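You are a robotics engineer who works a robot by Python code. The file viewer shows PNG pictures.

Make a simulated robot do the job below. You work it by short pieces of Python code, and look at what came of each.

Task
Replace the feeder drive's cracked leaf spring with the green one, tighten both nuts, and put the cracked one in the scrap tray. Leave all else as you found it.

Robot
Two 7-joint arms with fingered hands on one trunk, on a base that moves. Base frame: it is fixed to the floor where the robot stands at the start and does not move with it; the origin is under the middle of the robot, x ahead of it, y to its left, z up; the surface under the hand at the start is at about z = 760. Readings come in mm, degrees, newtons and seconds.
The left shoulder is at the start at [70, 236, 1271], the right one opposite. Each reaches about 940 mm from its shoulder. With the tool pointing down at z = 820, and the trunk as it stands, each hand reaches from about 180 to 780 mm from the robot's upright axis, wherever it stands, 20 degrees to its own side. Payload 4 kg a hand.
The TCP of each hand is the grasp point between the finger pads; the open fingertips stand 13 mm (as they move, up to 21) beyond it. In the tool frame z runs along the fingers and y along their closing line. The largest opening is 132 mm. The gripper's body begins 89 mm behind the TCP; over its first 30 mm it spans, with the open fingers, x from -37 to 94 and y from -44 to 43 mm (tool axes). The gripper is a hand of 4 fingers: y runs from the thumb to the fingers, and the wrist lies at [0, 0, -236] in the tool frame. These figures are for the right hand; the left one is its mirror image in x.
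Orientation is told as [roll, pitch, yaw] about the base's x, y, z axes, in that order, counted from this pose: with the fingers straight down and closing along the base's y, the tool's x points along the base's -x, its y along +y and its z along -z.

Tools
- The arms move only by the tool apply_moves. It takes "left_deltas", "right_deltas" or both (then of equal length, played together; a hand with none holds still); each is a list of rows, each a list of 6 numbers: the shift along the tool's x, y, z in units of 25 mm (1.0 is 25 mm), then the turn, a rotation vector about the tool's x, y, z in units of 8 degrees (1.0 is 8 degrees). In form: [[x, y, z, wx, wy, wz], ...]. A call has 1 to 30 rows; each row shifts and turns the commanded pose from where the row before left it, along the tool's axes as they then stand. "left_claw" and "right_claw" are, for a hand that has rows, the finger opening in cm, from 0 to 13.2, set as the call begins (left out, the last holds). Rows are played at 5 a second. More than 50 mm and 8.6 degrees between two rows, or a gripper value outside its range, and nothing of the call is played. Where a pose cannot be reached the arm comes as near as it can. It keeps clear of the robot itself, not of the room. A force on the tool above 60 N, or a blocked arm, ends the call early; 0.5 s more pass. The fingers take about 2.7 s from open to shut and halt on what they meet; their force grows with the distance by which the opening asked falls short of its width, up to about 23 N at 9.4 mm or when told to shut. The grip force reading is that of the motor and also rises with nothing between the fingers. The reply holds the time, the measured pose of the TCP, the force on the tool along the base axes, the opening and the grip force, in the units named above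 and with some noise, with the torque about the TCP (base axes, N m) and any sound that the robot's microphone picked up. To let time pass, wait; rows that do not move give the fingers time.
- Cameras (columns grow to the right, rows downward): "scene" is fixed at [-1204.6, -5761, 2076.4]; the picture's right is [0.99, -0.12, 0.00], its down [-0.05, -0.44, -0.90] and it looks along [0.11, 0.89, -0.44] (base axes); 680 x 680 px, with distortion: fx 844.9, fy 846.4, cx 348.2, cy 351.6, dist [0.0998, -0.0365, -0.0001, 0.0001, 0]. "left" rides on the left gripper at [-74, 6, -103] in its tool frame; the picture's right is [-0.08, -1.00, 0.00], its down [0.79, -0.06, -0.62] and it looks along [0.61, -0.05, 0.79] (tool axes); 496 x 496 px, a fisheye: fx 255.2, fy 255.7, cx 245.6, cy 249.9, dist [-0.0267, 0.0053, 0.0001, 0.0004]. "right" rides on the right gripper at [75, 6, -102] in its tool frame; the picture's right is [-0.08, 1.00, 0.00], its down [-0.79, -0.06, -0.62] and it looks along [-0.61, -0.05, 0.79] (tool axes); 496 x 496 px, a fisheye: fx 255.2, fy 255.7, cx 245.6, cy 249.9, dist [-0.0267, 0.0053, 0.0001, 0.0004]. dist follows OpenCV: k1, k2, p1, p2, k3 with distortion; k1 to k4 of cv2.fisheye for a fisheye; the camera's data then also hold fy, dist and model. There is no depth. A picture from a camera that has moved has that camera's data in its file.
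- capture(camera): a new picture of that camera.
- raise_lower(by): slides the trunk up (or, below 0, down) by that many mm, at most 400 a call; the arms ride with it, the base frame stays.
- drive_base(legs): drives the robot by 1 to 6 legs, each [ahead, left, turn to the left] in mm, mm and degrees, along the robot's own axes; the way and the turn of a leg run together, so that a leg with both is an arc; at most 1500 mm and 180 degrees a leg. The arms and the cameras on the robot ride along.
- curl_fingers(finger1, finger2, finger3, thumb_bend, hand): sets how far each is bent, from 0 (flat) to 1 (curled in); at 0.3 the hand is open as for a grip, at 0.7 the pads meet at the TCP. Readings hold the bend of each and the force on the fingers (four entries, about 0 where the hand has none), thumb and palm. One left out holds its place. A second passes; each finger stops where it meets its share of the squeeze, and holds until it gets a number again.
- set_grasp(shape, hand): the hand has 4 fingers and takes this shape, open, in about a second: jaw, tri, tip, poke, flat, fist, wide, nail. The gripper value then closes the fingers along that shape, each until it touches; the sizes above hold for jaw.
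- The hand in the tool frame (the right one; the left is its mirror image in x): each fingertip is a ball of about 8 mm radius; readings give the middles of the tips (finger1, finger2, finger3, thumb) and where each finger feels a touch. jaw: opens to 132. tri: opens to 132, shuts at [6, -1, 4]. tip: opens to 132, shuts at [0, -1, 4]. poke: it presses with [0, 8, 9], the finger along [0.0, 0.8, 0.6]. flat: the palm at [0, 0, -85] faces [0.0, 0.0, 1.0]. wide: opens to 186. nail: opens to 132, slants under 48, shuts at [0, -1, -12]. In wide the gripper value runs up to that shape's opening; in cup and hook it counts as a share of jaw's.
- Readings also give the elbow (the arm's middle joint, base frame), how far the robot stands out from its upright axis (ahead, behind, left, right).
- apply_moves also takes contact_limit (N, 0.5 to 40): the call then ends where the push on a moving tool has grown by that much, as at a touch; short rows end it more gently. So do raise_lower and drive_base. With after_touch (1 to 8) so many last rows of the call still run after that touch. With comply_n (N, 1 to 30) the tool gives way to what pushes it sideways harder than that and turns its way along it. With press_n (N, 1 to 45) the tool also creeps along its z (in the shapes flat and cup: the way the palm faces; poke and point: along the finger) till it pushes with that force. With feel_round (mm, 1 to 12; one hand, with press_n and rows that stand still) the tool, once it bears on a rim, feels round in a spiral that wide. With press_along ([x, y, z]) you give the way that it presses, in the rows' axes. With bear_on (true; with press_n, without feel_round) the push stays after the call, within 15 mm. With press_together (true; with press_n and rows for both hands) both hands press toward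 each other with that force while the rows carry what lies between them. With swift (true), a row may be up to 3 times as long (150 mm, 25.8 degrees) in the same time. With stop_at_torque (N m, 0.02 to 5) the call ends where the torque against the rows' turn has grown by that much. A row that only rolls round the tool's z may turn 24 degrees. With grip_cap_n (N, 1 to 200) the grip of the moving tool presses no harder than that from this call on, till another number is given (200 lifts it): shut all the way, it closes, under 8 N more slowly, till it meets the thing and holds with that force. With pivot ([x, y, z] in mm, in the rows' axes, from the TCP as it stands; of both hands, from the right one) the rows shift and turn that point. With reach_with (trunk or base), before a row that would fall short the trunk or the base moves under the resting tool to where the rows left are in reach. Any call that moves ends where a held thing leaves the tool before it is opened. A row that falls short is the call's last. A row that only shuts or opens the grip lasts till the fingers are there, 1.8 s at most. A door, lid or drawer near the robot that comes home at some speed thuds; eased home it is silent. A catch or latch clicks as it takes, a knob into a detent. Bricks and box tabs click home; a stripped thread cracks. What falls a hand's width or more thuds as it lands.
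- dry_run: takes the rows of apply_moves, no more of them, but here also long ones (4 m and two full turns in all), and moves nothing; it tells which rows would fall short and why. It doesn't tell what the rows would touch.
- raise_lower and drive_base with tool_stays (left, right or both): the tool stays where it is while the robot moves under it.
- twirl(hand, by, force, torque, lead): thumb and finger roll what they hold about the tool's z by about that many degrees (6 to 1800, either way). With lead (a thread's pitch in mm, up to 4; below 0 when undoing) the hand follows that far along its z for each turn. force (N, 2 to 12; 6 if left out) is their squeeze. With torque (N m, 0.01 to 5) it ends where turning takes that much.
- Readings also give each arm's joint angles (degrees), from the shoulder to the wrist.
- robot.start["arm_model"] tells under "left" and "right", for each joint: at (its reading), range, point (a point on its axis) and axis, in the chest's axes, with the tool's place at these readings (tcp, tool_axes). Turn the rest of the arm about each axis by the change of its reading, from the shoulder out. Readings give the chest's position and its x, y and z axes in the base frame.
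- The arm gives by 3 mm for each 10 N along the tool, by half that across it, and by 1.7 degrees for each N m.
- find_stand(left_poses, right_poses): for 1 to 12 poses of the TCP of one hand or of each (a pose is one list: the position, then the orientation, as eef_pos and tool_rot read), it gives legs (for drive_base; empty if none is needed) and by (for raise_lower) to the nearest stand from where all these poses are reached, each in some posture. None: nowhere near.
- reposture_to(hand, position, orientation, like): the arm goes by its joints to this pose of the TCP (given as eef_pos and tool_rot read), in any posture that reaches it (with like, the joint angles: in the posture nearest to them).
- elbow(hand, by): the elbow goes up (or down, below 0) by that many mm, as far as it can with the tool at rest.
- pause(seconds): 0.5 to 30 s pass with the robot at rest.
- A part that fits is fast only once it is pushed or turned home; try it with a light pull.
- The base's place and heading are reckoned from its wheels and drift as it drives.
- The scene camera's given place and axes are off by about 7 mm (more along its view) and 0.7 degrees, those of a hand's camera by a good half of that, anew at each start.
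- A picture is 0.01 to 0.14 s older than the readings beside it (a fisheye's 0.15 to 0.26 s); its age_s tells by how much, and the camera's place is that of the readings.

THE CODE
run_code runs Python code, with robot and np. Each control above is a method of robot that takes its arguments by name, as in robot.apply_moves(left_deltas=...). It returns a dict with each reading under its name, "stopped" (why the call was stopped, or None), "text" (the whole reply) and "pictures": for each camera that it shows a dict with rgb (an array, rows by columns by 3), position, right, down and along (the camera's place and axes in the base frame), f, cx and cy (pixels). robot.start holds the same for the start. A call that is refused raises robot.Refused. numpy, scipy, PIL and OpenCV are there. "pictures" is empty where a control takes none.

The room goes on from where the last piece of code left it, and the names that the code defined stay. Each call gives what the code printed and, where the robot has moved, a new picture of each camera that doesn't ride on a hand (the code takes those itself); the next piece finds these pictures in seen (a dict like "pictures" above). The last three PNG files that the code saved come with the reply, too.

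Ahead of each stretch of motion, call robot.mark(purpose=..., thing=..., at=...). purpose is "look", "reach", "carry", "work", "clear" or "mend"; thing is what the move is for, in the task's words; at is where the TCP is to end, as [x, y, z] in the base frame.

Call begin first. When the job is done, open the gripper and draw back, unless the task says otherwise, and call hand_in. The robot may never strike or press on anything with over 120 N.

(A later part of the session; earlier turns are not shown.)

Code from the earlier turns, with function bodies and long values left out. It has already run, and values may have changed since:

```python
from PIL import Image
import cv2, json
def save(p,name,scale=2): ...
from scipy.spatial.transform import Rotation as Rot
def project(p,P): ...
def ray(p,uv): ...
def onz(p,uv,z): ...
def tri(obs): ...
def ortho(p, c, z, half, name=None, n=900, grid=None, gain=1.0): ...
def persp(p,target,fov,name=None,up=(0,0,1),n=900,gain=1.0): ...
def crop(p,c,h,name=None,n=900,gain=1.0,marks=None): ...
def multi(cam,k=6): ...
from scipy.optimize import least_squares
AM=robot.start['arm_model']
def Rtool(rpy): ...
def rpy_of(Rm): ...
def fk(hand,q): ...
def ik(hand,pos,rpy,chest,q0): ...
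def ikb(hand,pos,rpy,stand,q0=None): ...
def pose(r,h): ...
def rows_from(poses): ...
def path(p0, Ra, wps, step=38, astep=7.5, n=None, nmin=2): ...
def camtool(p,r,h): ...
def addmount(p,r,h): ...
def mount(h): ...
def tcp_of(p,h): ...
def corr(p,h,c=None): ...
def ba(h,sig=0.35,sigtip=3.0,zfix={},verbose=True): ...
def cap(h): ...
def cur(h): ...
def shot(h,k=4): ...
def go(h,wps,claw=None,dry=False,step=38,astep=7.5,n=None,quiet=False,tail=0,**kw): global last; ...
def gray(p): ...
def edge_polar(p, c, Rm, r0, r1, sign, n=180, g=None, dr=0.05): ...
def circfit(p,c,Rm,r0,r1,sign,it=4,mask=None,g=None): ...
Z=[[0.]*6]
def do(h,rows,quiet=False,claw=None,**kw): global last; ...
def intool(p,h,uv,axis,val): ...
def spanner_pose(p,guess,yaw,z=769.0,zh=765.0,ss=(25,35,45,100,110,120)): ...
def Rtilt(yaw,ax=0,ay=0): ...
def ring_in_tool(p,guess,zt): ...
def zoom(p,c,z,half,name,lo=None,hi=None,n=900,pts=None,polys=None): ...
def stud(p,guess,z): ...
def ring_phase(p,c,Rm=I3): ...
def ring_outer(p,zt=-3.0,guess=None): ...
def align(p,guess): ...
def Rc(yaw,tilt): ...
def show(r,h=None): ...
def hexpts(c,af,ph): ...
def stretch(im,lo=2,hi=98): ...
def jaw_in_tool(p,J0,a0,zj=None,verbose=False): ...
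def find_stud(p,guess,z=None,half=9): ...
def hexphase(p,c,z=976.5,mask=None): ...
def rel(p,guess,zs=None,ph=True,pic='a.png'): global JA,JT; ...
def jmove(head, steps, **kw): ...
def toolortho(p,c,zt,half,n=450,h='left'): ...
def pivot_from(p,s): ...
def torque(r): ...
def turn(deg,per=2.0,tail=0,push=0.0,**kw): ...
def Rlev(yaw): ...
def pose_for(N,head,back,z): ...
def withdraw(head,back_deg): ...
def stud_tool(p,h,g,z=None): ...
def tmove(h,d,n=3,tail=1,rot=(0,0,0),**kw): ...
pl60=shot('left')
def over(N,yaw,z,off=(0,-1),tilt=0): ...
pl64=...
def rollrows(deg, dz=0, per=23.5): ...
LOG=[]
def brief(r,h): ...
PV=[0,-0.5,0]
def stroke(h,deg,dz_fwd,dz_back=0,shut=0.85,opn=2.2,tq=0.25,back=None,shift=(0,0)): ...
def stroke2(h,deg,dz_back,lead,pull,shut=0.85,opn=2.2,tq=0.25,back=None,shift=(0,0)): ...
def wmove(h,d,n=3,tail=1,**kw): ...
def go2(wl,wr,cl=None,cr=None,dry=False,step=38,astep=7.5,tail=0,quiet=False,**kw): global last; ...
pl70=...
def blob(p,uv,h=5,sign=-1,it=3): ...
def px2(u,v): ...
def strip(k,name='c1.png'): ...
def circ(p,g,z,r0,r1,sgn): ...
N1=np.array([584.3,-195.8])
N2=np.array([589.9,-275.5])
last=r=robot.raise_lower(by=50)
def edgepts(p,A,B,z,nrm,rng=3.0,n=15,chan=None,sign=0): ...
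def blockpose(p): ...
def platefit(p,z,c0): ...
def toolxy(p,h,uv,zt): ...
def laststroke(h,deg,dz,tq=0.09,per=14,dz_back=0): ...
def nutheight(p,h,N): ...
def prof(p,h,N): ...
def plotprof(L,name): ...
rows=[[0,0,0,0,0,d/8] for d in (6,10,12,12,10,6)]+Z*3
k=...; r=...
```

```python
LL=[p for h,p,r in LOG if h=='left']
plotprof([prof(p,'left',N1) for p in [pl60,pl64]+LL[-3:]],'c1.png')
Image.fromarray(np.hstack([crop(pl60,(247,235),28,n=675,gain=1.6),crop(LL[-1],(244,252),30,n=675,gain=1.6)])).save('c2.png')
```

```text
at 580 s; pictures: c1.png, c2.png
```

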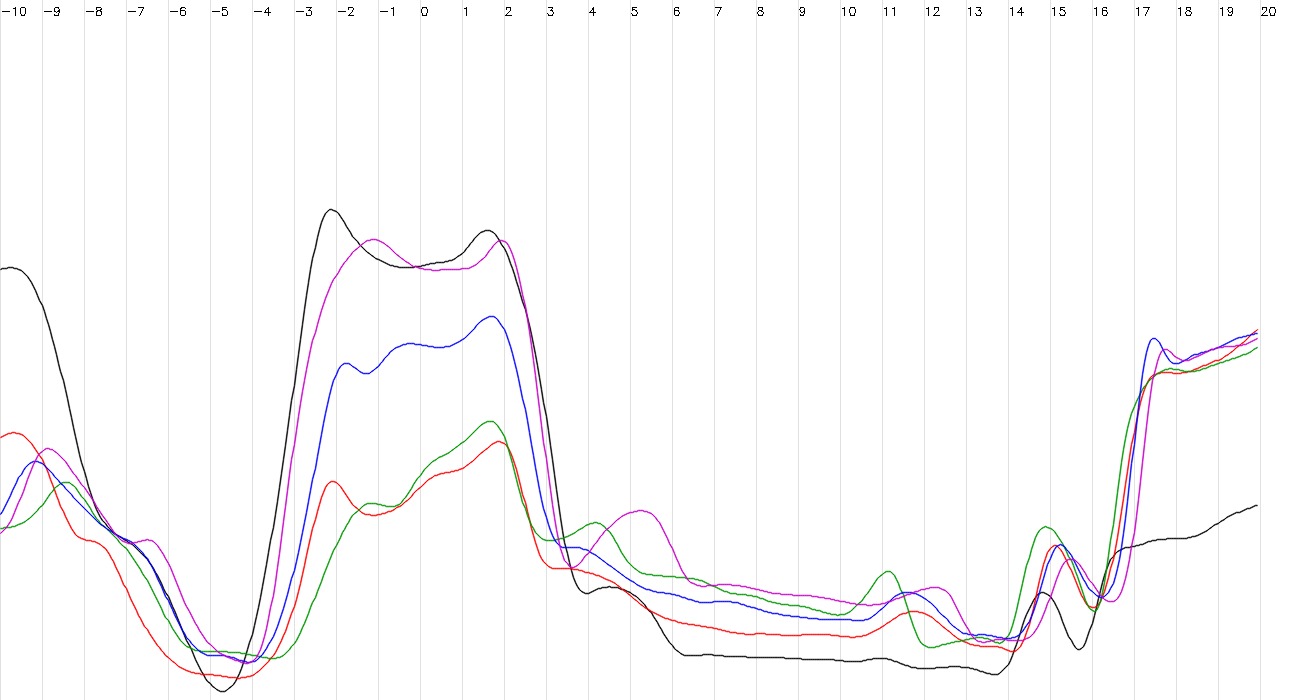

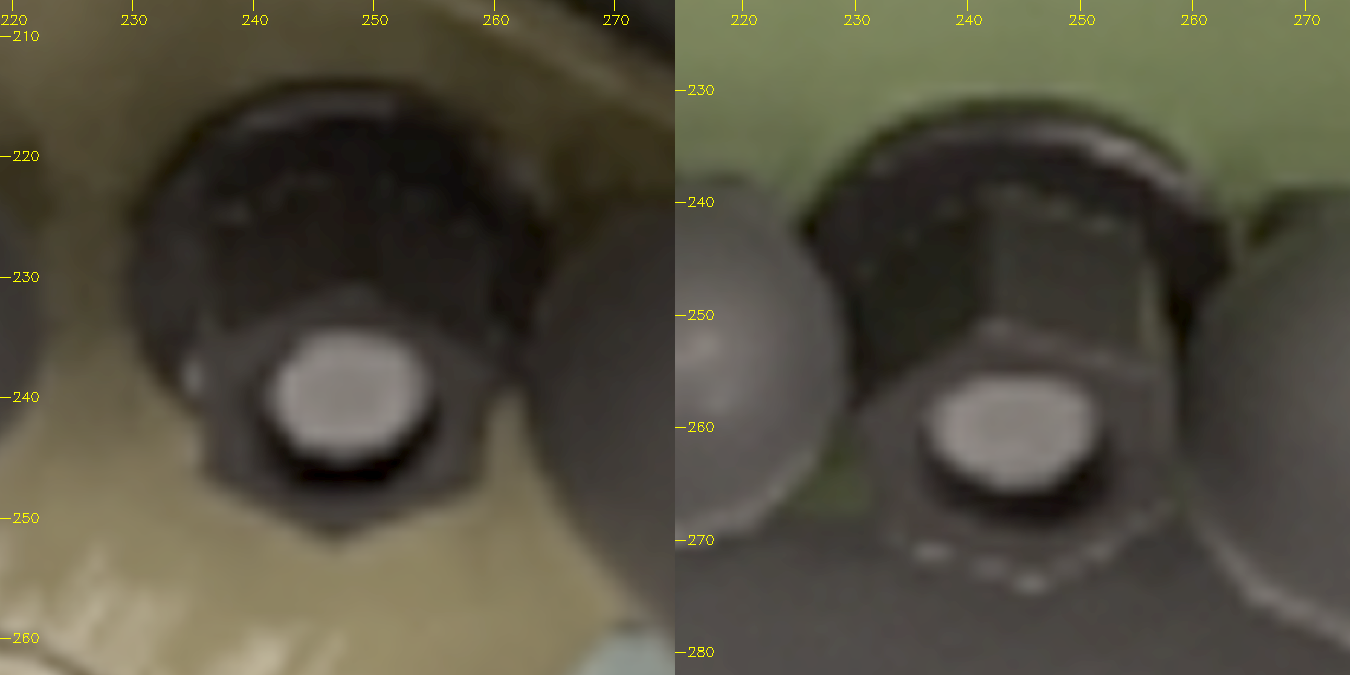

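```python
ortho(pl70,(480,36),776,100,'a.png',grid=20,gain=1.2)
stand=(241.9,-180.8,-0.1,last['chest position'][2]); print(stand,last['left_joint angles'])
for yw,q7 in [(289,165),(289,-165)]:
    for q0 in ([90,10,-110,110,-70,0,q7],[60,40,-70,100,-80,-30,q7],[110,0,-140,100,-40,0,q7]):
        q,e,el=ikb('left',(484,38,779),(0,0,yw),stand,q0); print(yw,q.round(0),round(e,2))
print('plus'); go('left',[((584,-196,1000),(0,0,-90)),((584,-150,1010),(0,0,30)),((540,-60,1000),(0,0,160)),((484,38,850),(0,0,289)),((484,38,779),(0,0,289))],dry=True,step=100,astep=30) if False else None
t,Rm=cur('left')
def drylong(h,wps):
    p0,Ra=cur(h); poses=[(p0,Ra)]+[(np.array(p,float),Rtool(r) if np.ndim(r)==1 else r) for p,r in wps]
    d=robot.dry_run(**{h+'_deltas':rows_from(poses)}); print(d['text'].split('\n')[0]); return d
drylong('left',[((584,-196,1000),(0,0,-90)),((584,-150,1010),(0,0,30)),((540,-60,1000),(0,0,160)),((484,38,850),(0,0,289)),((484,38,779),(0,0,289))])
drylong('left',[((584,-196,1000),(0,0,-90)),((540,-60,1000),(0,0,-75)),((484,38,850),(0,0,-71)),((484,38,779),(0,0,-71))]);
```

```text
(241.9, -180.8, -0.1, 1365.5) [112.8, -5.3, -129.5, 119.7, -43.2, 1.5, -152.7]
289 [  61.   48. -122.  122.  -49.  -43.  172.] 0.01
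289 [ 34.  54. -88. 121. -63. -48. 163.] 0.01
289 [  61.   48. -122.  122.  -49.  -43.  172.] 0.06
289 [  79.   31. -147.  123.  -37.  -38. -172.] 9.61
289 [  79.   31. -147.  123.  -37.  -38. -172.] 9.61
289 [  79.   31. -147.  123.  -37.  -38. -172.] 9.61
plus
left hand would fall short: row 4 (row 4: joint 5, 7 at its end (1 is at the shoulder); short by 15.0 mm and 12.0 degrees; another posture of the arm reaches the last pose; with reach_with the robot looks for a place from which the rows are in reach)
left hand would fall short: row 4 (row 4: joint 3, 7 at its end (1 is at the shoulder); short by 36.0 mm and 1.0 degrees; another posture of the arm reaches the last pose; with reach_with the robot looks for a place from which the rows are in reach)
at 580 s; pictures: scene, a.png
```

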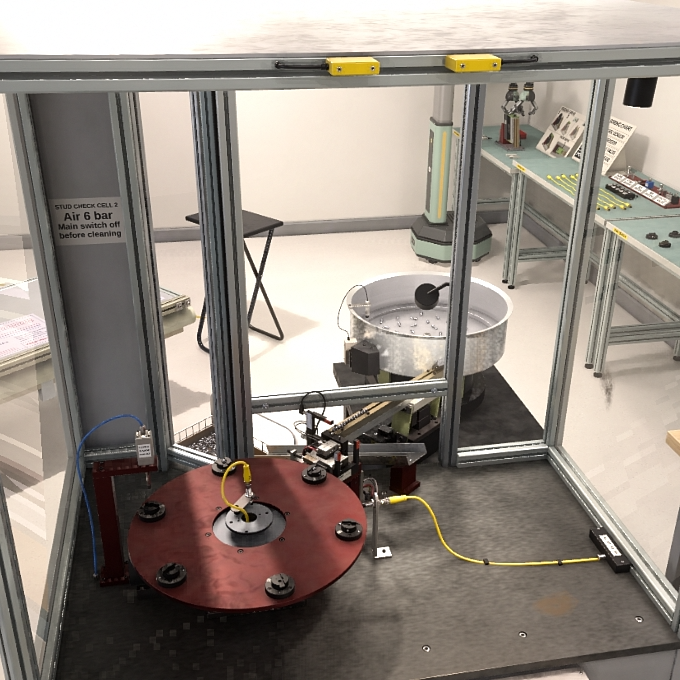

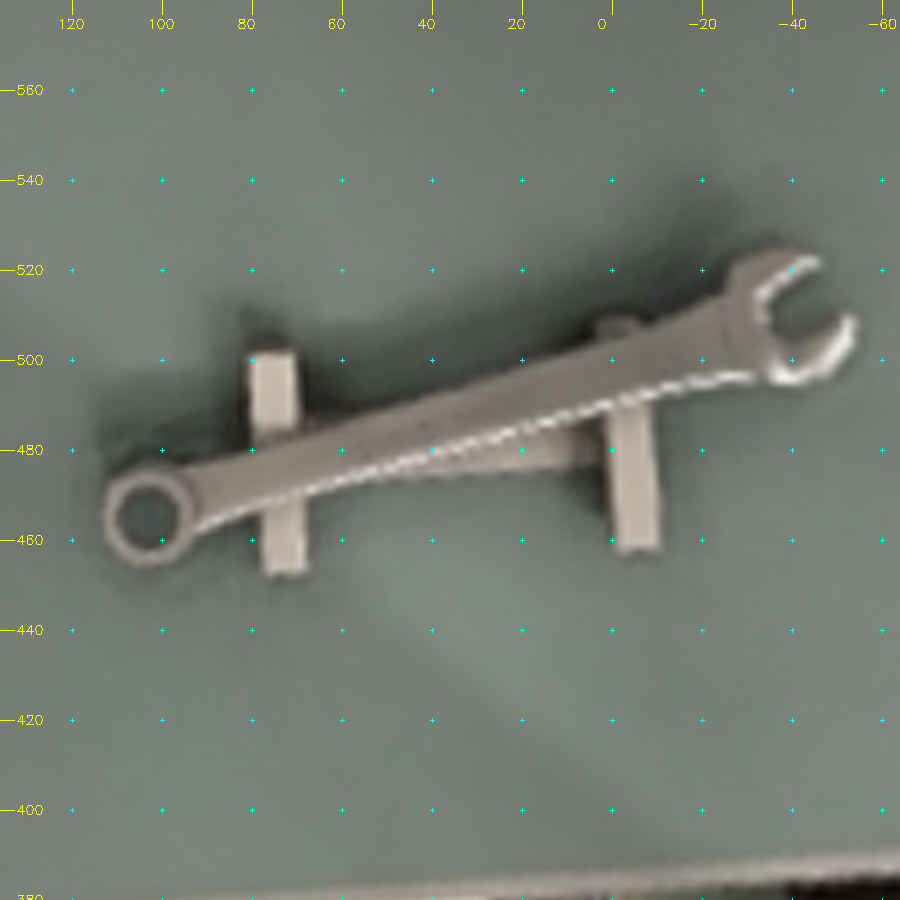

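```python
m=AM['left']; lo,hi=np.array(m['range']).T; print(m['range'])
def ikfix(pos,Rt,zc,q1,q0,base=(241.9,-180.8)):
    chest=np.array([base[0]+5,base[1]-2,zc])
    def f(x):
        q=np.r_[q1,x]; p,Rm,_=fk('left',q); return np.r_[p+chest-pos,300*Rot.from_matrix(Rm@Rt.T).as_rotvec()]
    s=least_squares(f,q0[1:]); q=np.r_[q1,s.x]; pts=fk('left',q)[2]
    return q,np.linalg.norm(s.fun),[np.round(x+chest) for x in pts]
for zc in (1300,1365,1430):
    q0=np.array([61,48,-122,122,-49,-43,172.])
    for q1 in (80,65,50,35,20,5,-10):
        q,e,pts=ikfix(np.array([485,38,779.]),Rtool((0,0,287.6)),zc,q1,q0); q0=q
        print(zc,q.round(0),round(e,1),'ok' if np.all(q>lo) and np.all(q<hi) else '--',pts[3],pts[4])
```

```text
[[-66.0, 170.0], [-23.0, 147.0], [-147.0, 147.0], [2.0, 144.0], [-84.0, 84.0], [-115.0, 115.0], [-172.0, 172.0]]
1300 [  80.   44. -135.  133.  -51.  -39.  186.] 0.0 -- [ 570.  280. 1233.] [ 533.   48. 1077.]
1300 [  65.   52. -116.  132.  -64.  -41.  182.] 0.0 -- [ 523.  310. 1188.] [ 535.   52. 1074.]
1300 [ 50.  55. -97. 132. -73. -43. 180.] 0.0 -- [ 484.  320. 1152.] [ 536.   55. 1072.]
1300 [ 35.  55. -79. 131. -82. -45. 178.] 0.0 -- [ 448.  320. 1119.] [ 538.   57. 1070.]
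1300 [ 20.  51. -60. 131. -93. -48. 176.] 0.0 -- [ 410.  309. 1082.] [ 540.   59. 1068.]
1300 [   5.   43.  -39.  129. -108.  -52.  176.] 0.0 -- [ 361.  275. 1034.] [ 543.   61. 1063.]
1300 [ -10.  -12.    1.  126. -205.  -62.  217.] 0.0 -- [286. -16. 960.] [ 550.   15. 1052.]
1365 [  80.   32. -150.  123.  -32.  -37.  182.] 0.0 -- [ 607.  224. 1286.] [ 531.   51. 1078.]
1365 [  65.   46. -127.  122.  -46.  -42.  172.] 0.0 ok [ 539.  289. 1240.] [ 532.   61. 1074.]
1365 [  50.   52. -107.  121.  -55.  -45.  166.] 0.0 ok [ 489.  311. 1206.] [ 532.   67. 1071.]
1365 [ 35.  54. -88. 121. -62. -48. 161.] 0.0 ok [ 446.  317. 1178.] [ 532.   73. 1068.]
1365 [ 20.  53. -70. 120. -69. -51. 157.] 0.0 ok [ 403.  314. 1150.] [ 531.   78. 1064.]
1365 [  5.  48. -50. 119. -78. -56. 152.] 0.0 ok [ 356.  298. 1119.] [ 530.   85. 1060.]
1365 [-10.  36. -26. 118. -92. -64. 145.] 0.0 -- [ 291.  246. 1075.] [ 527.   94. 1050.]
1430 [  80.   -4. -180.  112.   -1.  -31.  202.] 3.8 -- [ 649.   30. 1340.] [ 529.   35. 1085.]
1430 [  65.  -43. -221.  111.   28.  -37.  233.] 0.0 -- [ 547. -167. 1296.] [ 523.   11. 1078.]
1430 [  50.  -52. -243.  110.   36.  -40.  244.] 0.0 -- [ 486. -201. 1268.] [ 520.    2. 1075.]
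1430 [  35.  -55. -263.  110.   42.  -43.  251.] 0.0 -- [ 438. -213. 1245.] [ 517.   -5. 1072.]
1430 [  20.  -56. -282.  109.   46.  -47.  258.] 0.0 -- [ 395. -215. 1225.] [ 513.  -12. 1069.]
1430 [   5.  -53. -302.  109.   51.  -50.  266.] 0.0 -- [ 350. -207. 1203.] [ 508.  -18. 1065.]
1430 [ -10.  -46. -323.  108.   55.  -56.  276.] 0.0 -- [ 294. -182. 1175.] [ 498.  -26. 1060.]
at 580 s; pictures: none, as the robot has not moved
```

```python
r=do('left',Z+rollrows(225,0.2),quiet=True,claw=2.2,pivot=PV); brief(r,'left')
pl96=shot('left',3)
r=do('left',Z+rollrows(-150,-0.2,per=15)+Z*3,quiet=True,claw=0.85,pivot=PV,stop_at_torque=0.09); brief(r,'left')
pl97=shot('left'); 
ims=[]
for p in (LL[-1],pl96,pl97):
    s,_=find_stud(p,N1); print(s,hexphase(p,s)); ims.append(ortho(p,s,976.3,12,n=450,gain=2.0))
Image.fromarray(np.hstack(ims)).save('c1.png')
```

```text
t 584.9 None [584.5, -196.1, 962.5] 135.4 F [0.2, -0.2, -0.3] Mz 0.02 gap 21.9 ff 0.1 0.0 None None 
 t 589.2 None [584.5, -195.7, 962.4] -14.5 F [-2.2, -0.3, 1.9] Mz 0.02 gap 14.0 ff 10.7 11.0 [0.0, 10.1, -4.2] [0.2, -10.8, -3.9] 
[ 584.02 -196.85  975.2 ] 44.0
[ 583.9  -194.72  975.2 ] 47.0
[ 583.94 -196.5   975.2 ] 52.0
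at 589 s; pictures: scene, c1.png
```

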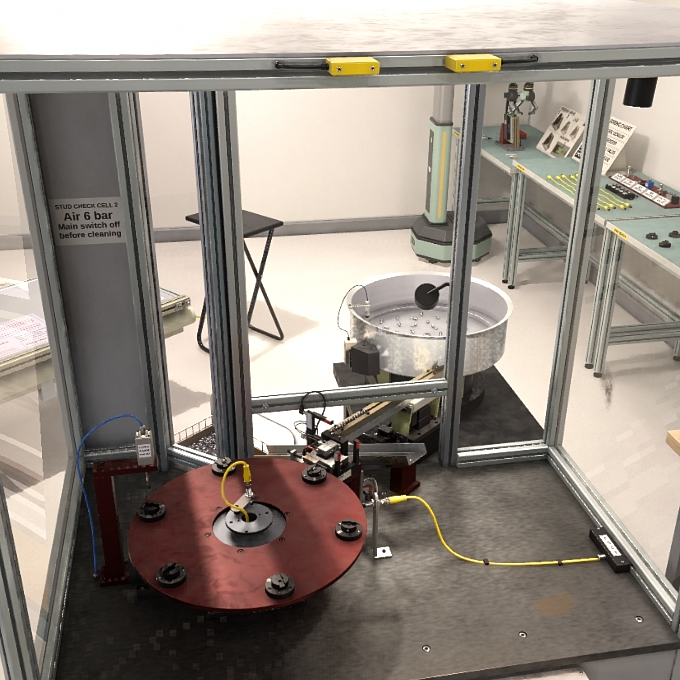

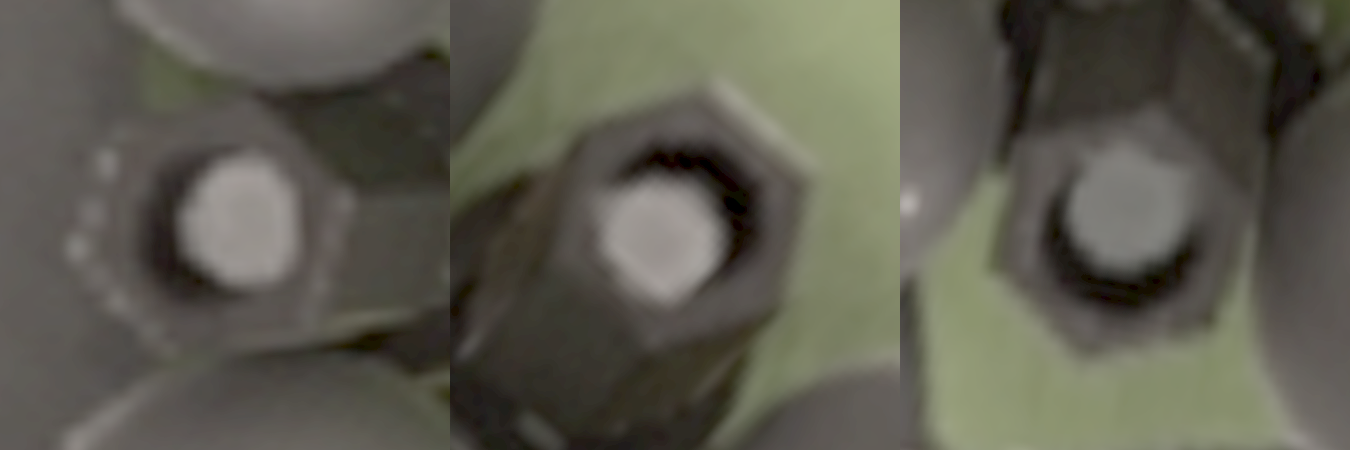

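```python
robot.mark(purpose='clear',thing='left nut',at=[584,-196,1005])
r=do('left',Z*2+[[0,0,-d/25,0,0,0] for d in (4,10,15,12)],claw=3.0,quiet=True); brief(r,'left')
pl98=shot('left'); save(pl98,'l.png')
robot.mark(purpose='reach',thing='spanner',at=[488.6,29.6,778])
last=robot.set_grasp(shape='jaw',hand='left'); brief(last,'left')
def yawpath(h,wps,n):
    p0,Ra=cur(h); y0=rpy_of(Ra)[2]
    return path(p0,Rtool((0,0,y0)),[(p,(0,0,y)) for p,y in wps],step=30,astep=16,n=n)
def clean(rows):
    return [[float(x) for x in r_[:3]]+[0.,0.,float(r_[5])] for r_ in rows]
rowsS=clean(yawpath('left',[((570,-140,1015),60),((535,-50,990),150),((497,15,900),235),((488.6,29.6,815),287.6)],21))
print(np.abs(np.array(rowsS)).max(0)*[25,25,25,8,8,8])
print(robot.dry_run(left_deltas=rowsS+[[0,0,20/25,0,0,0],[0,0,19/25,0,0,0]])['text']); print(last['chest position'])
```

```text
t 591.9 None [584.5, -195.9, 1004.3] -14.9 F [-0.1, 0.6, -0.2] Mz -0.01 gap 30.8 ff 0.0 0.0 None None 
 t 592.8 None [584.4, -195.8, 1004.0] -15.1 F [0.2, 0.2, 0.2] Mz 0.01 gap 130.0 ff 0.1 0.1 None None 
[18.42 14.01 27.46  0.    0.   16.27]
every row is in reach
left fingertips at the last pose, as now bent (base frame): [[567.0, 32.0, 769.0], [558.0, 53.0, 769.0], [553.0, 76.0, 770.0], [420.0, 9.0, 769.0]]
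[245.6, -184.6, 1367.2]
at 593 s; pictures: scene, l.png
```

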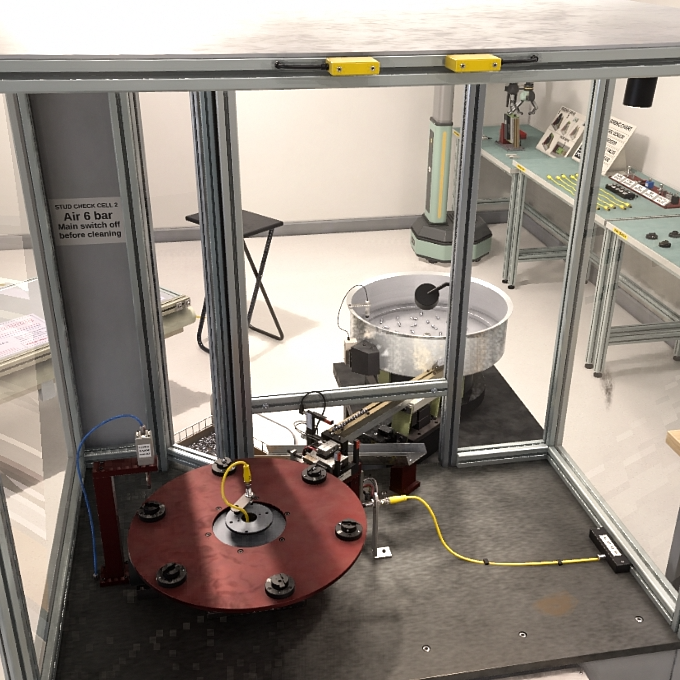

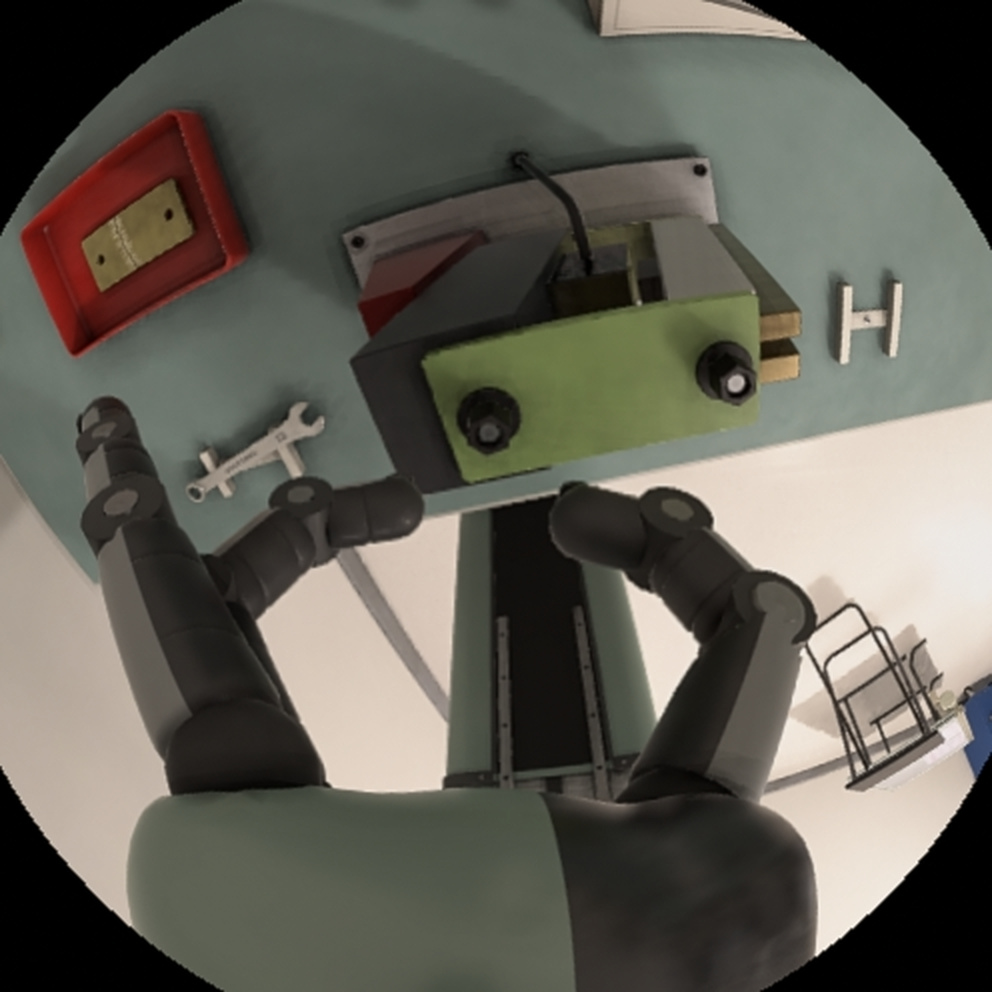

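```python
ims=[]
for g in (N1,N2):
    s,_=find_stud(pl98,g); ph=hexphase(pl98,s,976.3); print(s,ph); ims.append(ortho(pl98,s,976.3,12,n=600,gain=2.0))
Image.fromarray(np.hstack(ims)).save('c1.png')
r=do('left',rowsS+Z*3,claw=2.6); print(r['left_joint angles'],r['left_elbow'],r['chest position'])
pl99=shot('left'); save(pl99,'l.png'); ortho(pl99,(486,32),776.3,90,'a.png',grid=10,gain=1.2);
```

```text
[ 582.94 -197.49  975.2 ] 26.0
[ 588.04 -277.7   975.2 ] 3.0
Traceback (most recent call last):
  File "code149", line 5, in <module>
    r=do('left',rowsS+Z*3,claw=2.6); print(r['left_joint angles'],r['left_elbow'],r['chest position'])
  File "code18", line 11, in do
    r=robot.apply_moves(**a,**kw); last=r
Refused: row 2 steps farther than a row can; nothing moved
at 593 s; pictures: scene, c1.png
```

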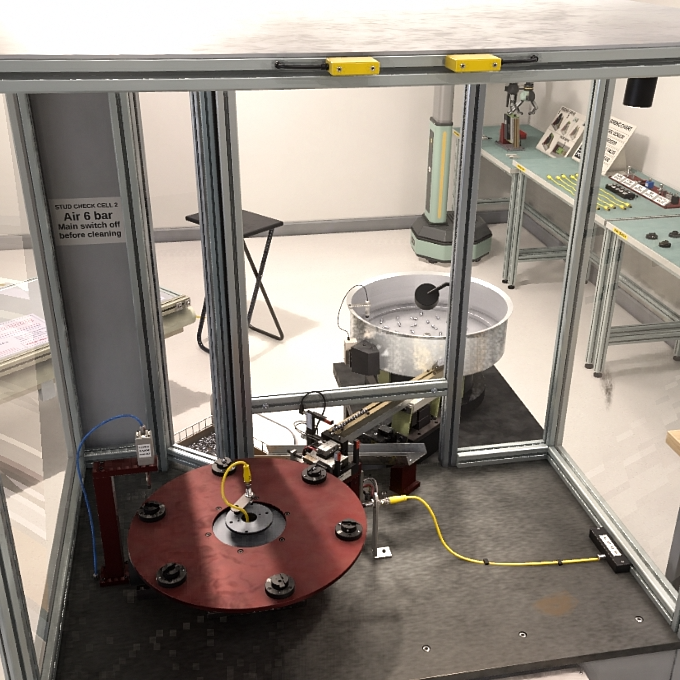

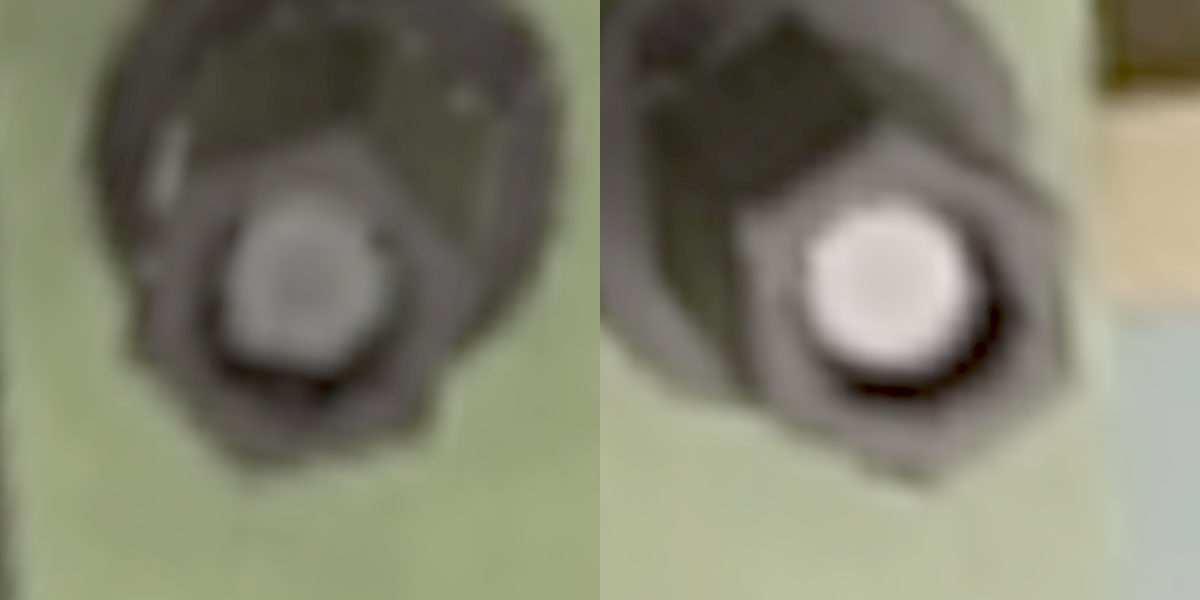

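```python
PH1,PH2=45.,5.
r=do('left',rowsS+Z*3,claw=2.6,swift=True); print(r['left_joint angles'],r['left_elbow'],r['chest position'])
pl99=shot('left'); save(pl99,'l.png'); ortho(pl99,(486,32),776.3,90,'a.png',grid=10,gain=1.2);
```

```text
t 599.0 stopped None
left [489.5, 30.5, 813.5] [-0.2, 0.1, -72.3] F [-0.6, -0.5, -0.1] M [-0.02, 0.03, -0.01] gap 24.8 grip 0.1 jaw
   ff [0.1, 0.0, 0.1, 0.0, 0.0, 0.1] tips [[-23.0, 21.3, 6.2], [0.3, 21.0, 4.8], [22.8, 21.3, 6.0], [0.0, -23.2, 3.8]] touch None
   cur [488.87  30.53 812.19] [ -0.22  -0.08 -72.17]
[45.8, 53.1, -96.0, 125.8, -67.9, -45.0, 172.5] [476.6, 311.3, 1201.1] [244.6, -183.5, 1366.0]
at 599 s; pictures: scene, l.png, a.png
```

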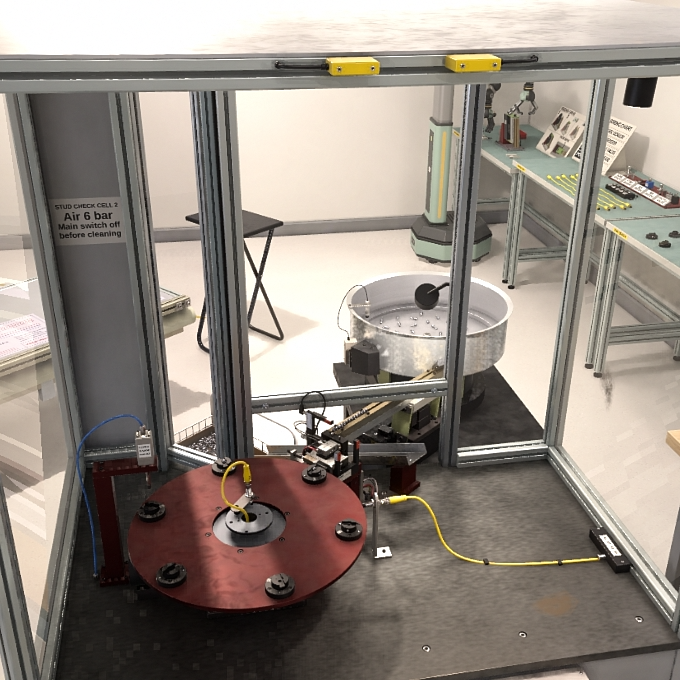

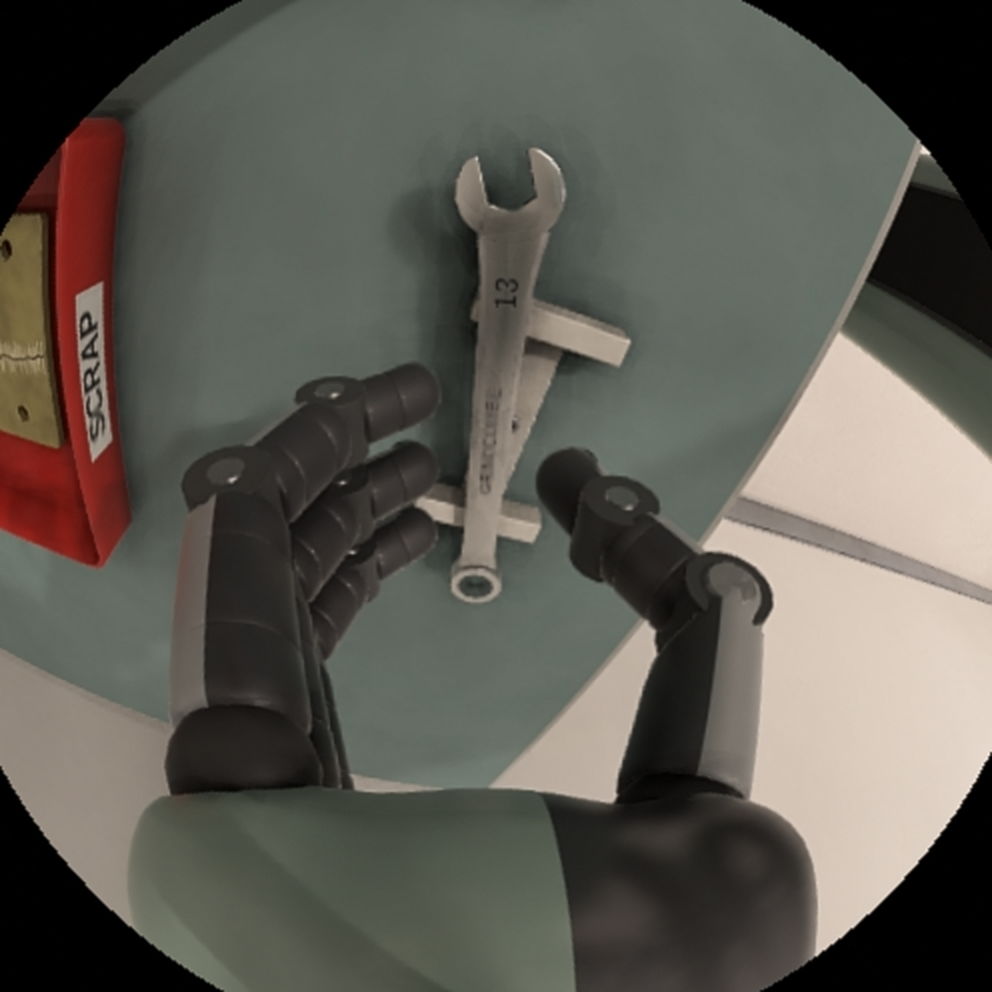

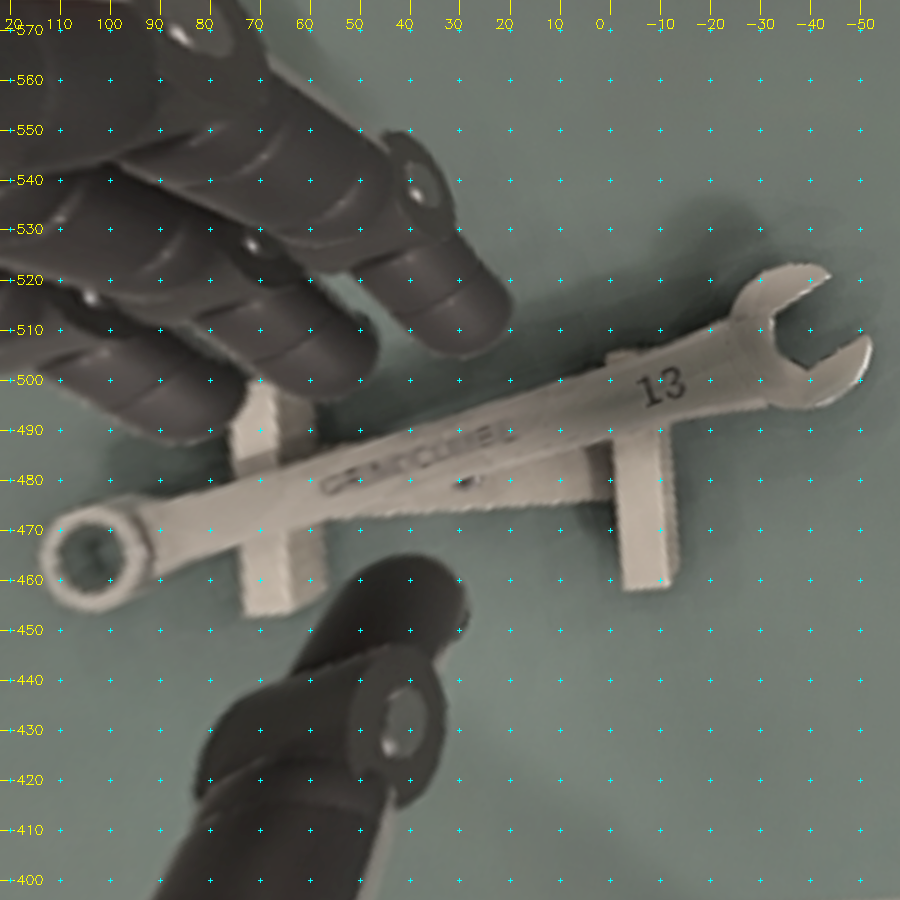

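```python
t,Rm=cur('left')
r=go('left',[(np.r_[t[:2]+[0.2,0],784],Rlev(287.5))],n=4,quiet=True); brief(r,'left')
r=wmove('left',(0,0,-11),n=8,tail=1,contact_limit=2.0)
pl100=shot('left'); save(pl100,'l.png'); t=tcp_of(pl100,'left')[0]; ortho(pl100,(486,32),776.3,90,'a.png',grid=10,gain=1.2); print(r['left_joint angles'])
```

```text
t 600.1 None [490.1, 31.8, 786.0] -72.8 F [0.2, 0.1, 0.8] Mz 0.02 gap 24.8 ff 0.0 0.0 None None 
t 602.2 stopped stopped in row 8 (left hand): the force on the tool changed by as much as was asked; the commanded pose now lies on the row's line, as far along as the tool got
left [489.1, 29.2, 776.5] [2.9, -0.1, -72.8] F [-0.1, 0.4, 1.7] M [0.01, 0.02, -0.02] gap 24.8 grip 0.1 jaw
   ff [0.1, 0.0, 0.1, 0.1, 1.6, 0.0] tips [[-23.0, 21.3, 6.2], [0.3, 21.0, 4.8], [22.8, 21.3, 6.0], [-0.1, -22.1, 3.2]] touch [None, None, None, [0.4, -19.8, 11.8]]
   cur [487.81  30.82 775.96] [  2.89  -0.12 -72.8 ]
[41.0, 52.5, -97.6, 120.9, -57.0, -50.9, 162.2]
at 602 s; pictures: scene, l.png, a.png
```

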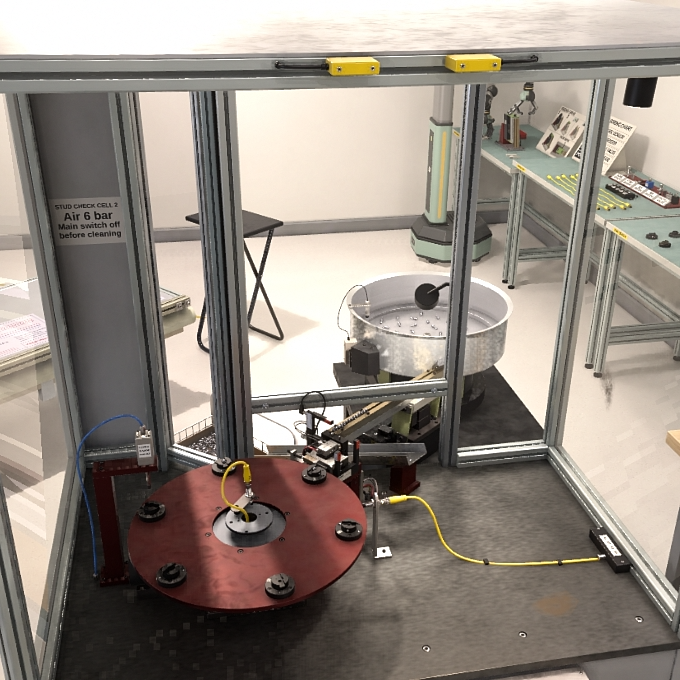

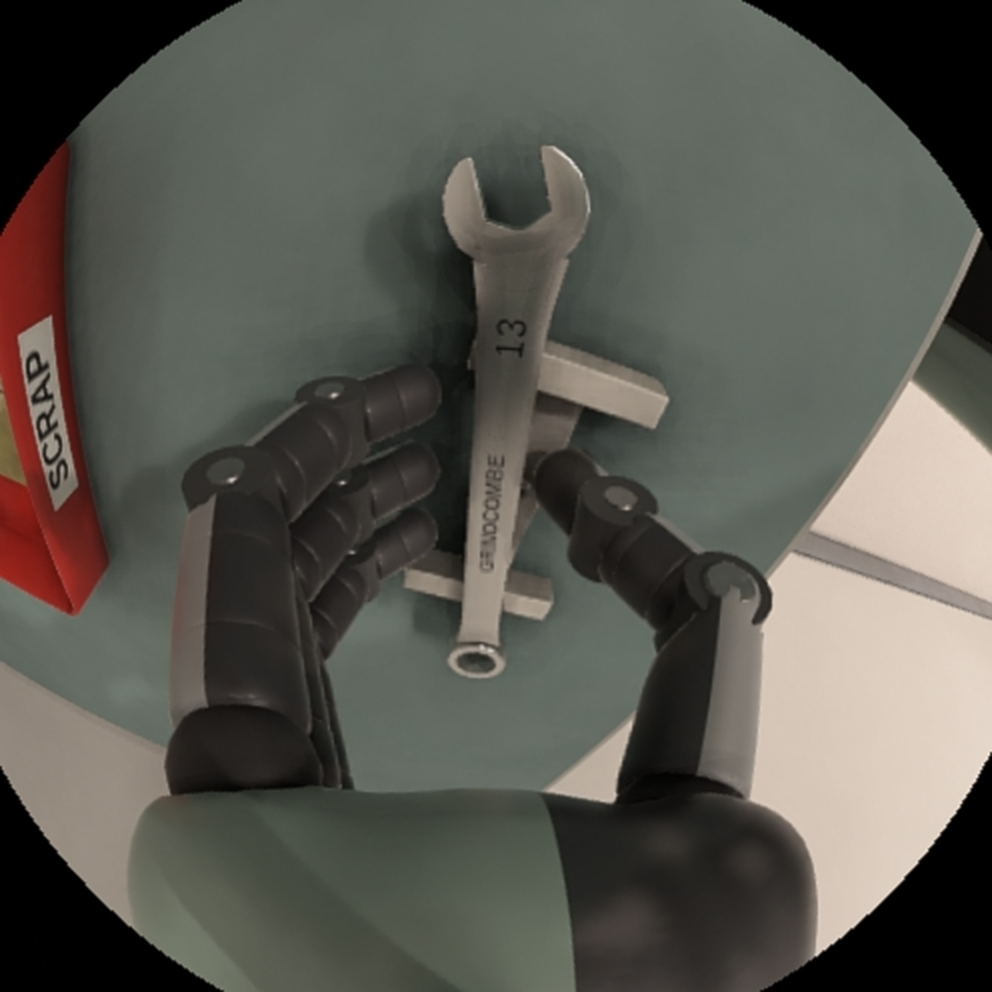

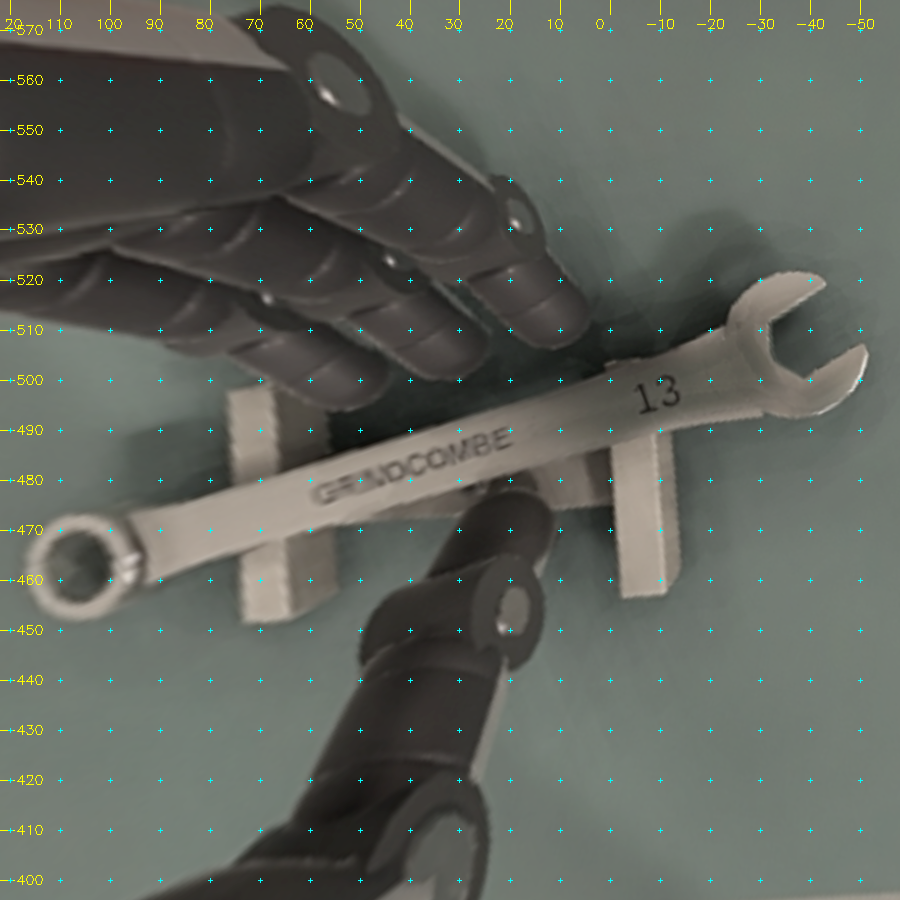

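```python
t,Rm=cur('left')
r=do('left',[list(np.r_[Rm.T@np.array([-0.4,0,1.7])/25,0,0,0])]+Z,quiet=True); brief(r,'left')
r=do('left',Z*5,claw=0,grip_cap_n=17)
pl101=shot('left'); save(pl101,'l.png')
```

```text
t 602.9 None [486.1, 30.3, 776.8] -72.8 F [0.7, 1.0, -0.6] Mz -0.02 gap 24.6 ff 0.1 0.1 None None 
t 604.7 stopped None
left [486.4, 30.9, 776.7] [2.9, -0.2, -72.7] F [-1.5, -0.5, 0.8] M [-0.01, 0.03, -0.03] gap 9.4 grip 17.0 jaw
   ff [5.0, 4.3, 4.9, 0.0, 15.2, 0.0] tips [[-22.8, 7.4, 5.2], [-0.1, 8.4, 5.6], [22.4, 7.7, 5.4], [-0.6, -18.2, 2.7]] touch [[-22.6, 1.2, 4.6], [-0.6, 3.0, 3.9], [23.4, 2.1, 4.4], [-0.5, -11.7, 2.7]]
   cur [486.4   30.18 778.  ] [  3.01  -0.09 -72.7 ]
at 605 s; pictures: scene, l.png
```

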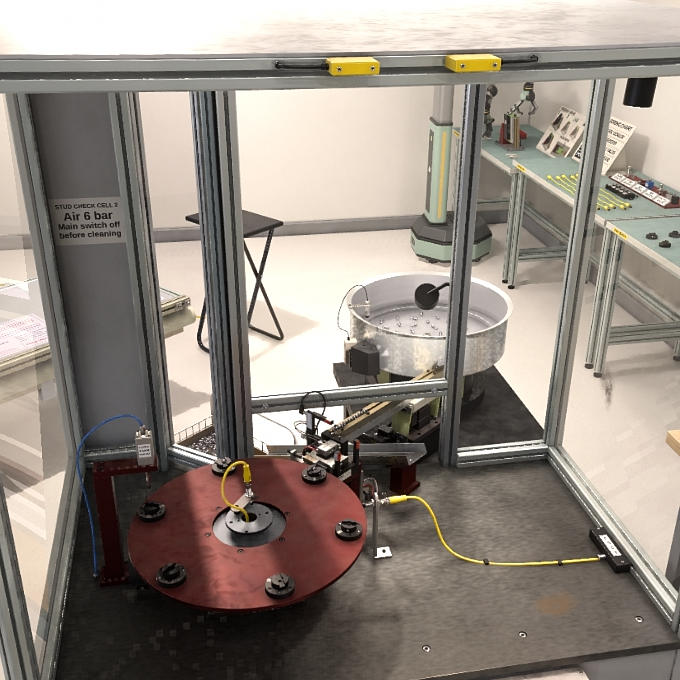

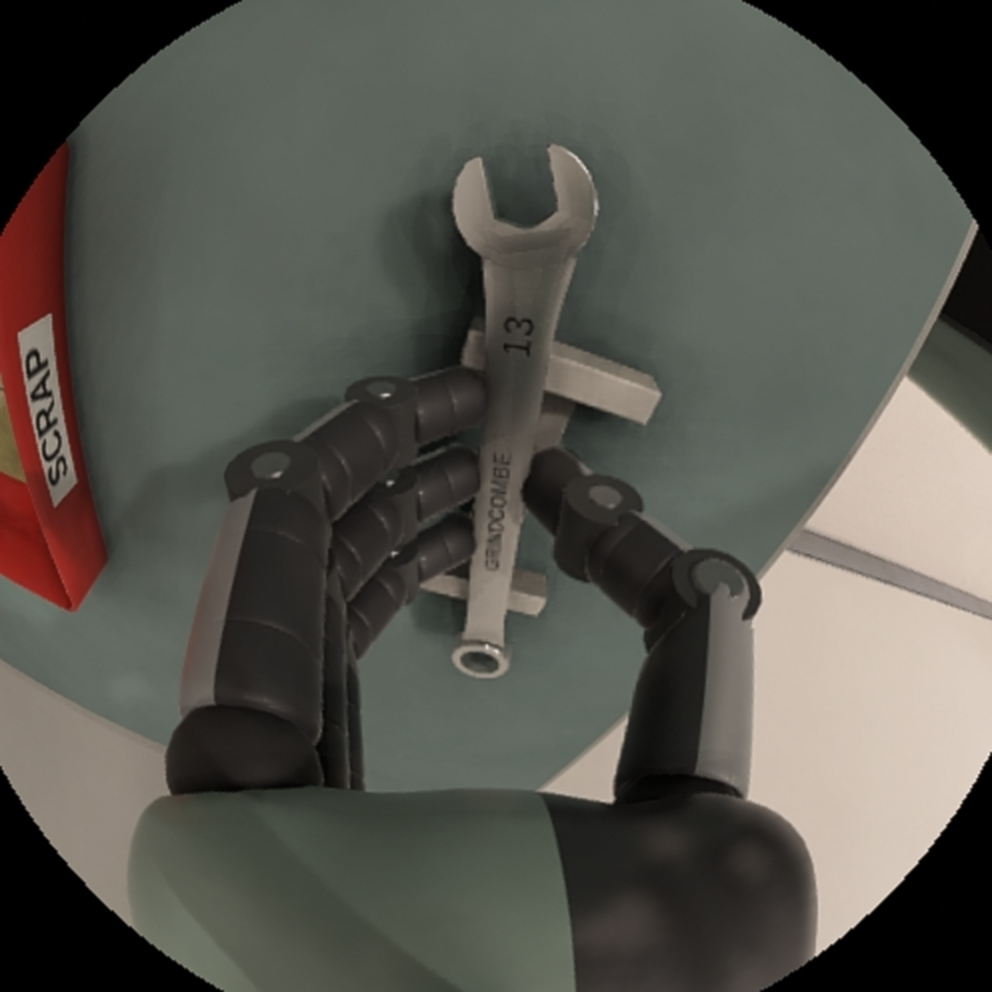

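```python
names=sorted([n for n in globals() if n.startswith('pl') and n[2:].isdigit() and 36<=int(n[2:])<=55],key=lambda n:int(n[2:])); print(names)
ims=[]
for n_ in names+['pl101']:
    p=globals()[n_]; im=np.array(Image.fromarray(p['rgb'][60:360,170:330]).resize((240,450))); cv2.putText(im,n_,(5,20),0,.7,(255,255,0),2); ims.append(im)
while len(ims)%7: ims.append(np.zeros_like(ims[0]))
Image.fromarray(np.vstack([np.hstack(ims[i:i+7]) for i in range(0,len(ims),7)])).save('c1.png')
```

```text
['pl36', 'pl37', 'pl38', 'pl39', 'pl40', 'pl41', 'pl42', 'pl43', 'pl44', 'pl45', 'pl46', 'pl47', 'pl48', 'pl49', 'pl50', 'pl51', 'pl52', 'pl53', 'pl54', 'pl55']
at 605 s; pictures: c1.png
```

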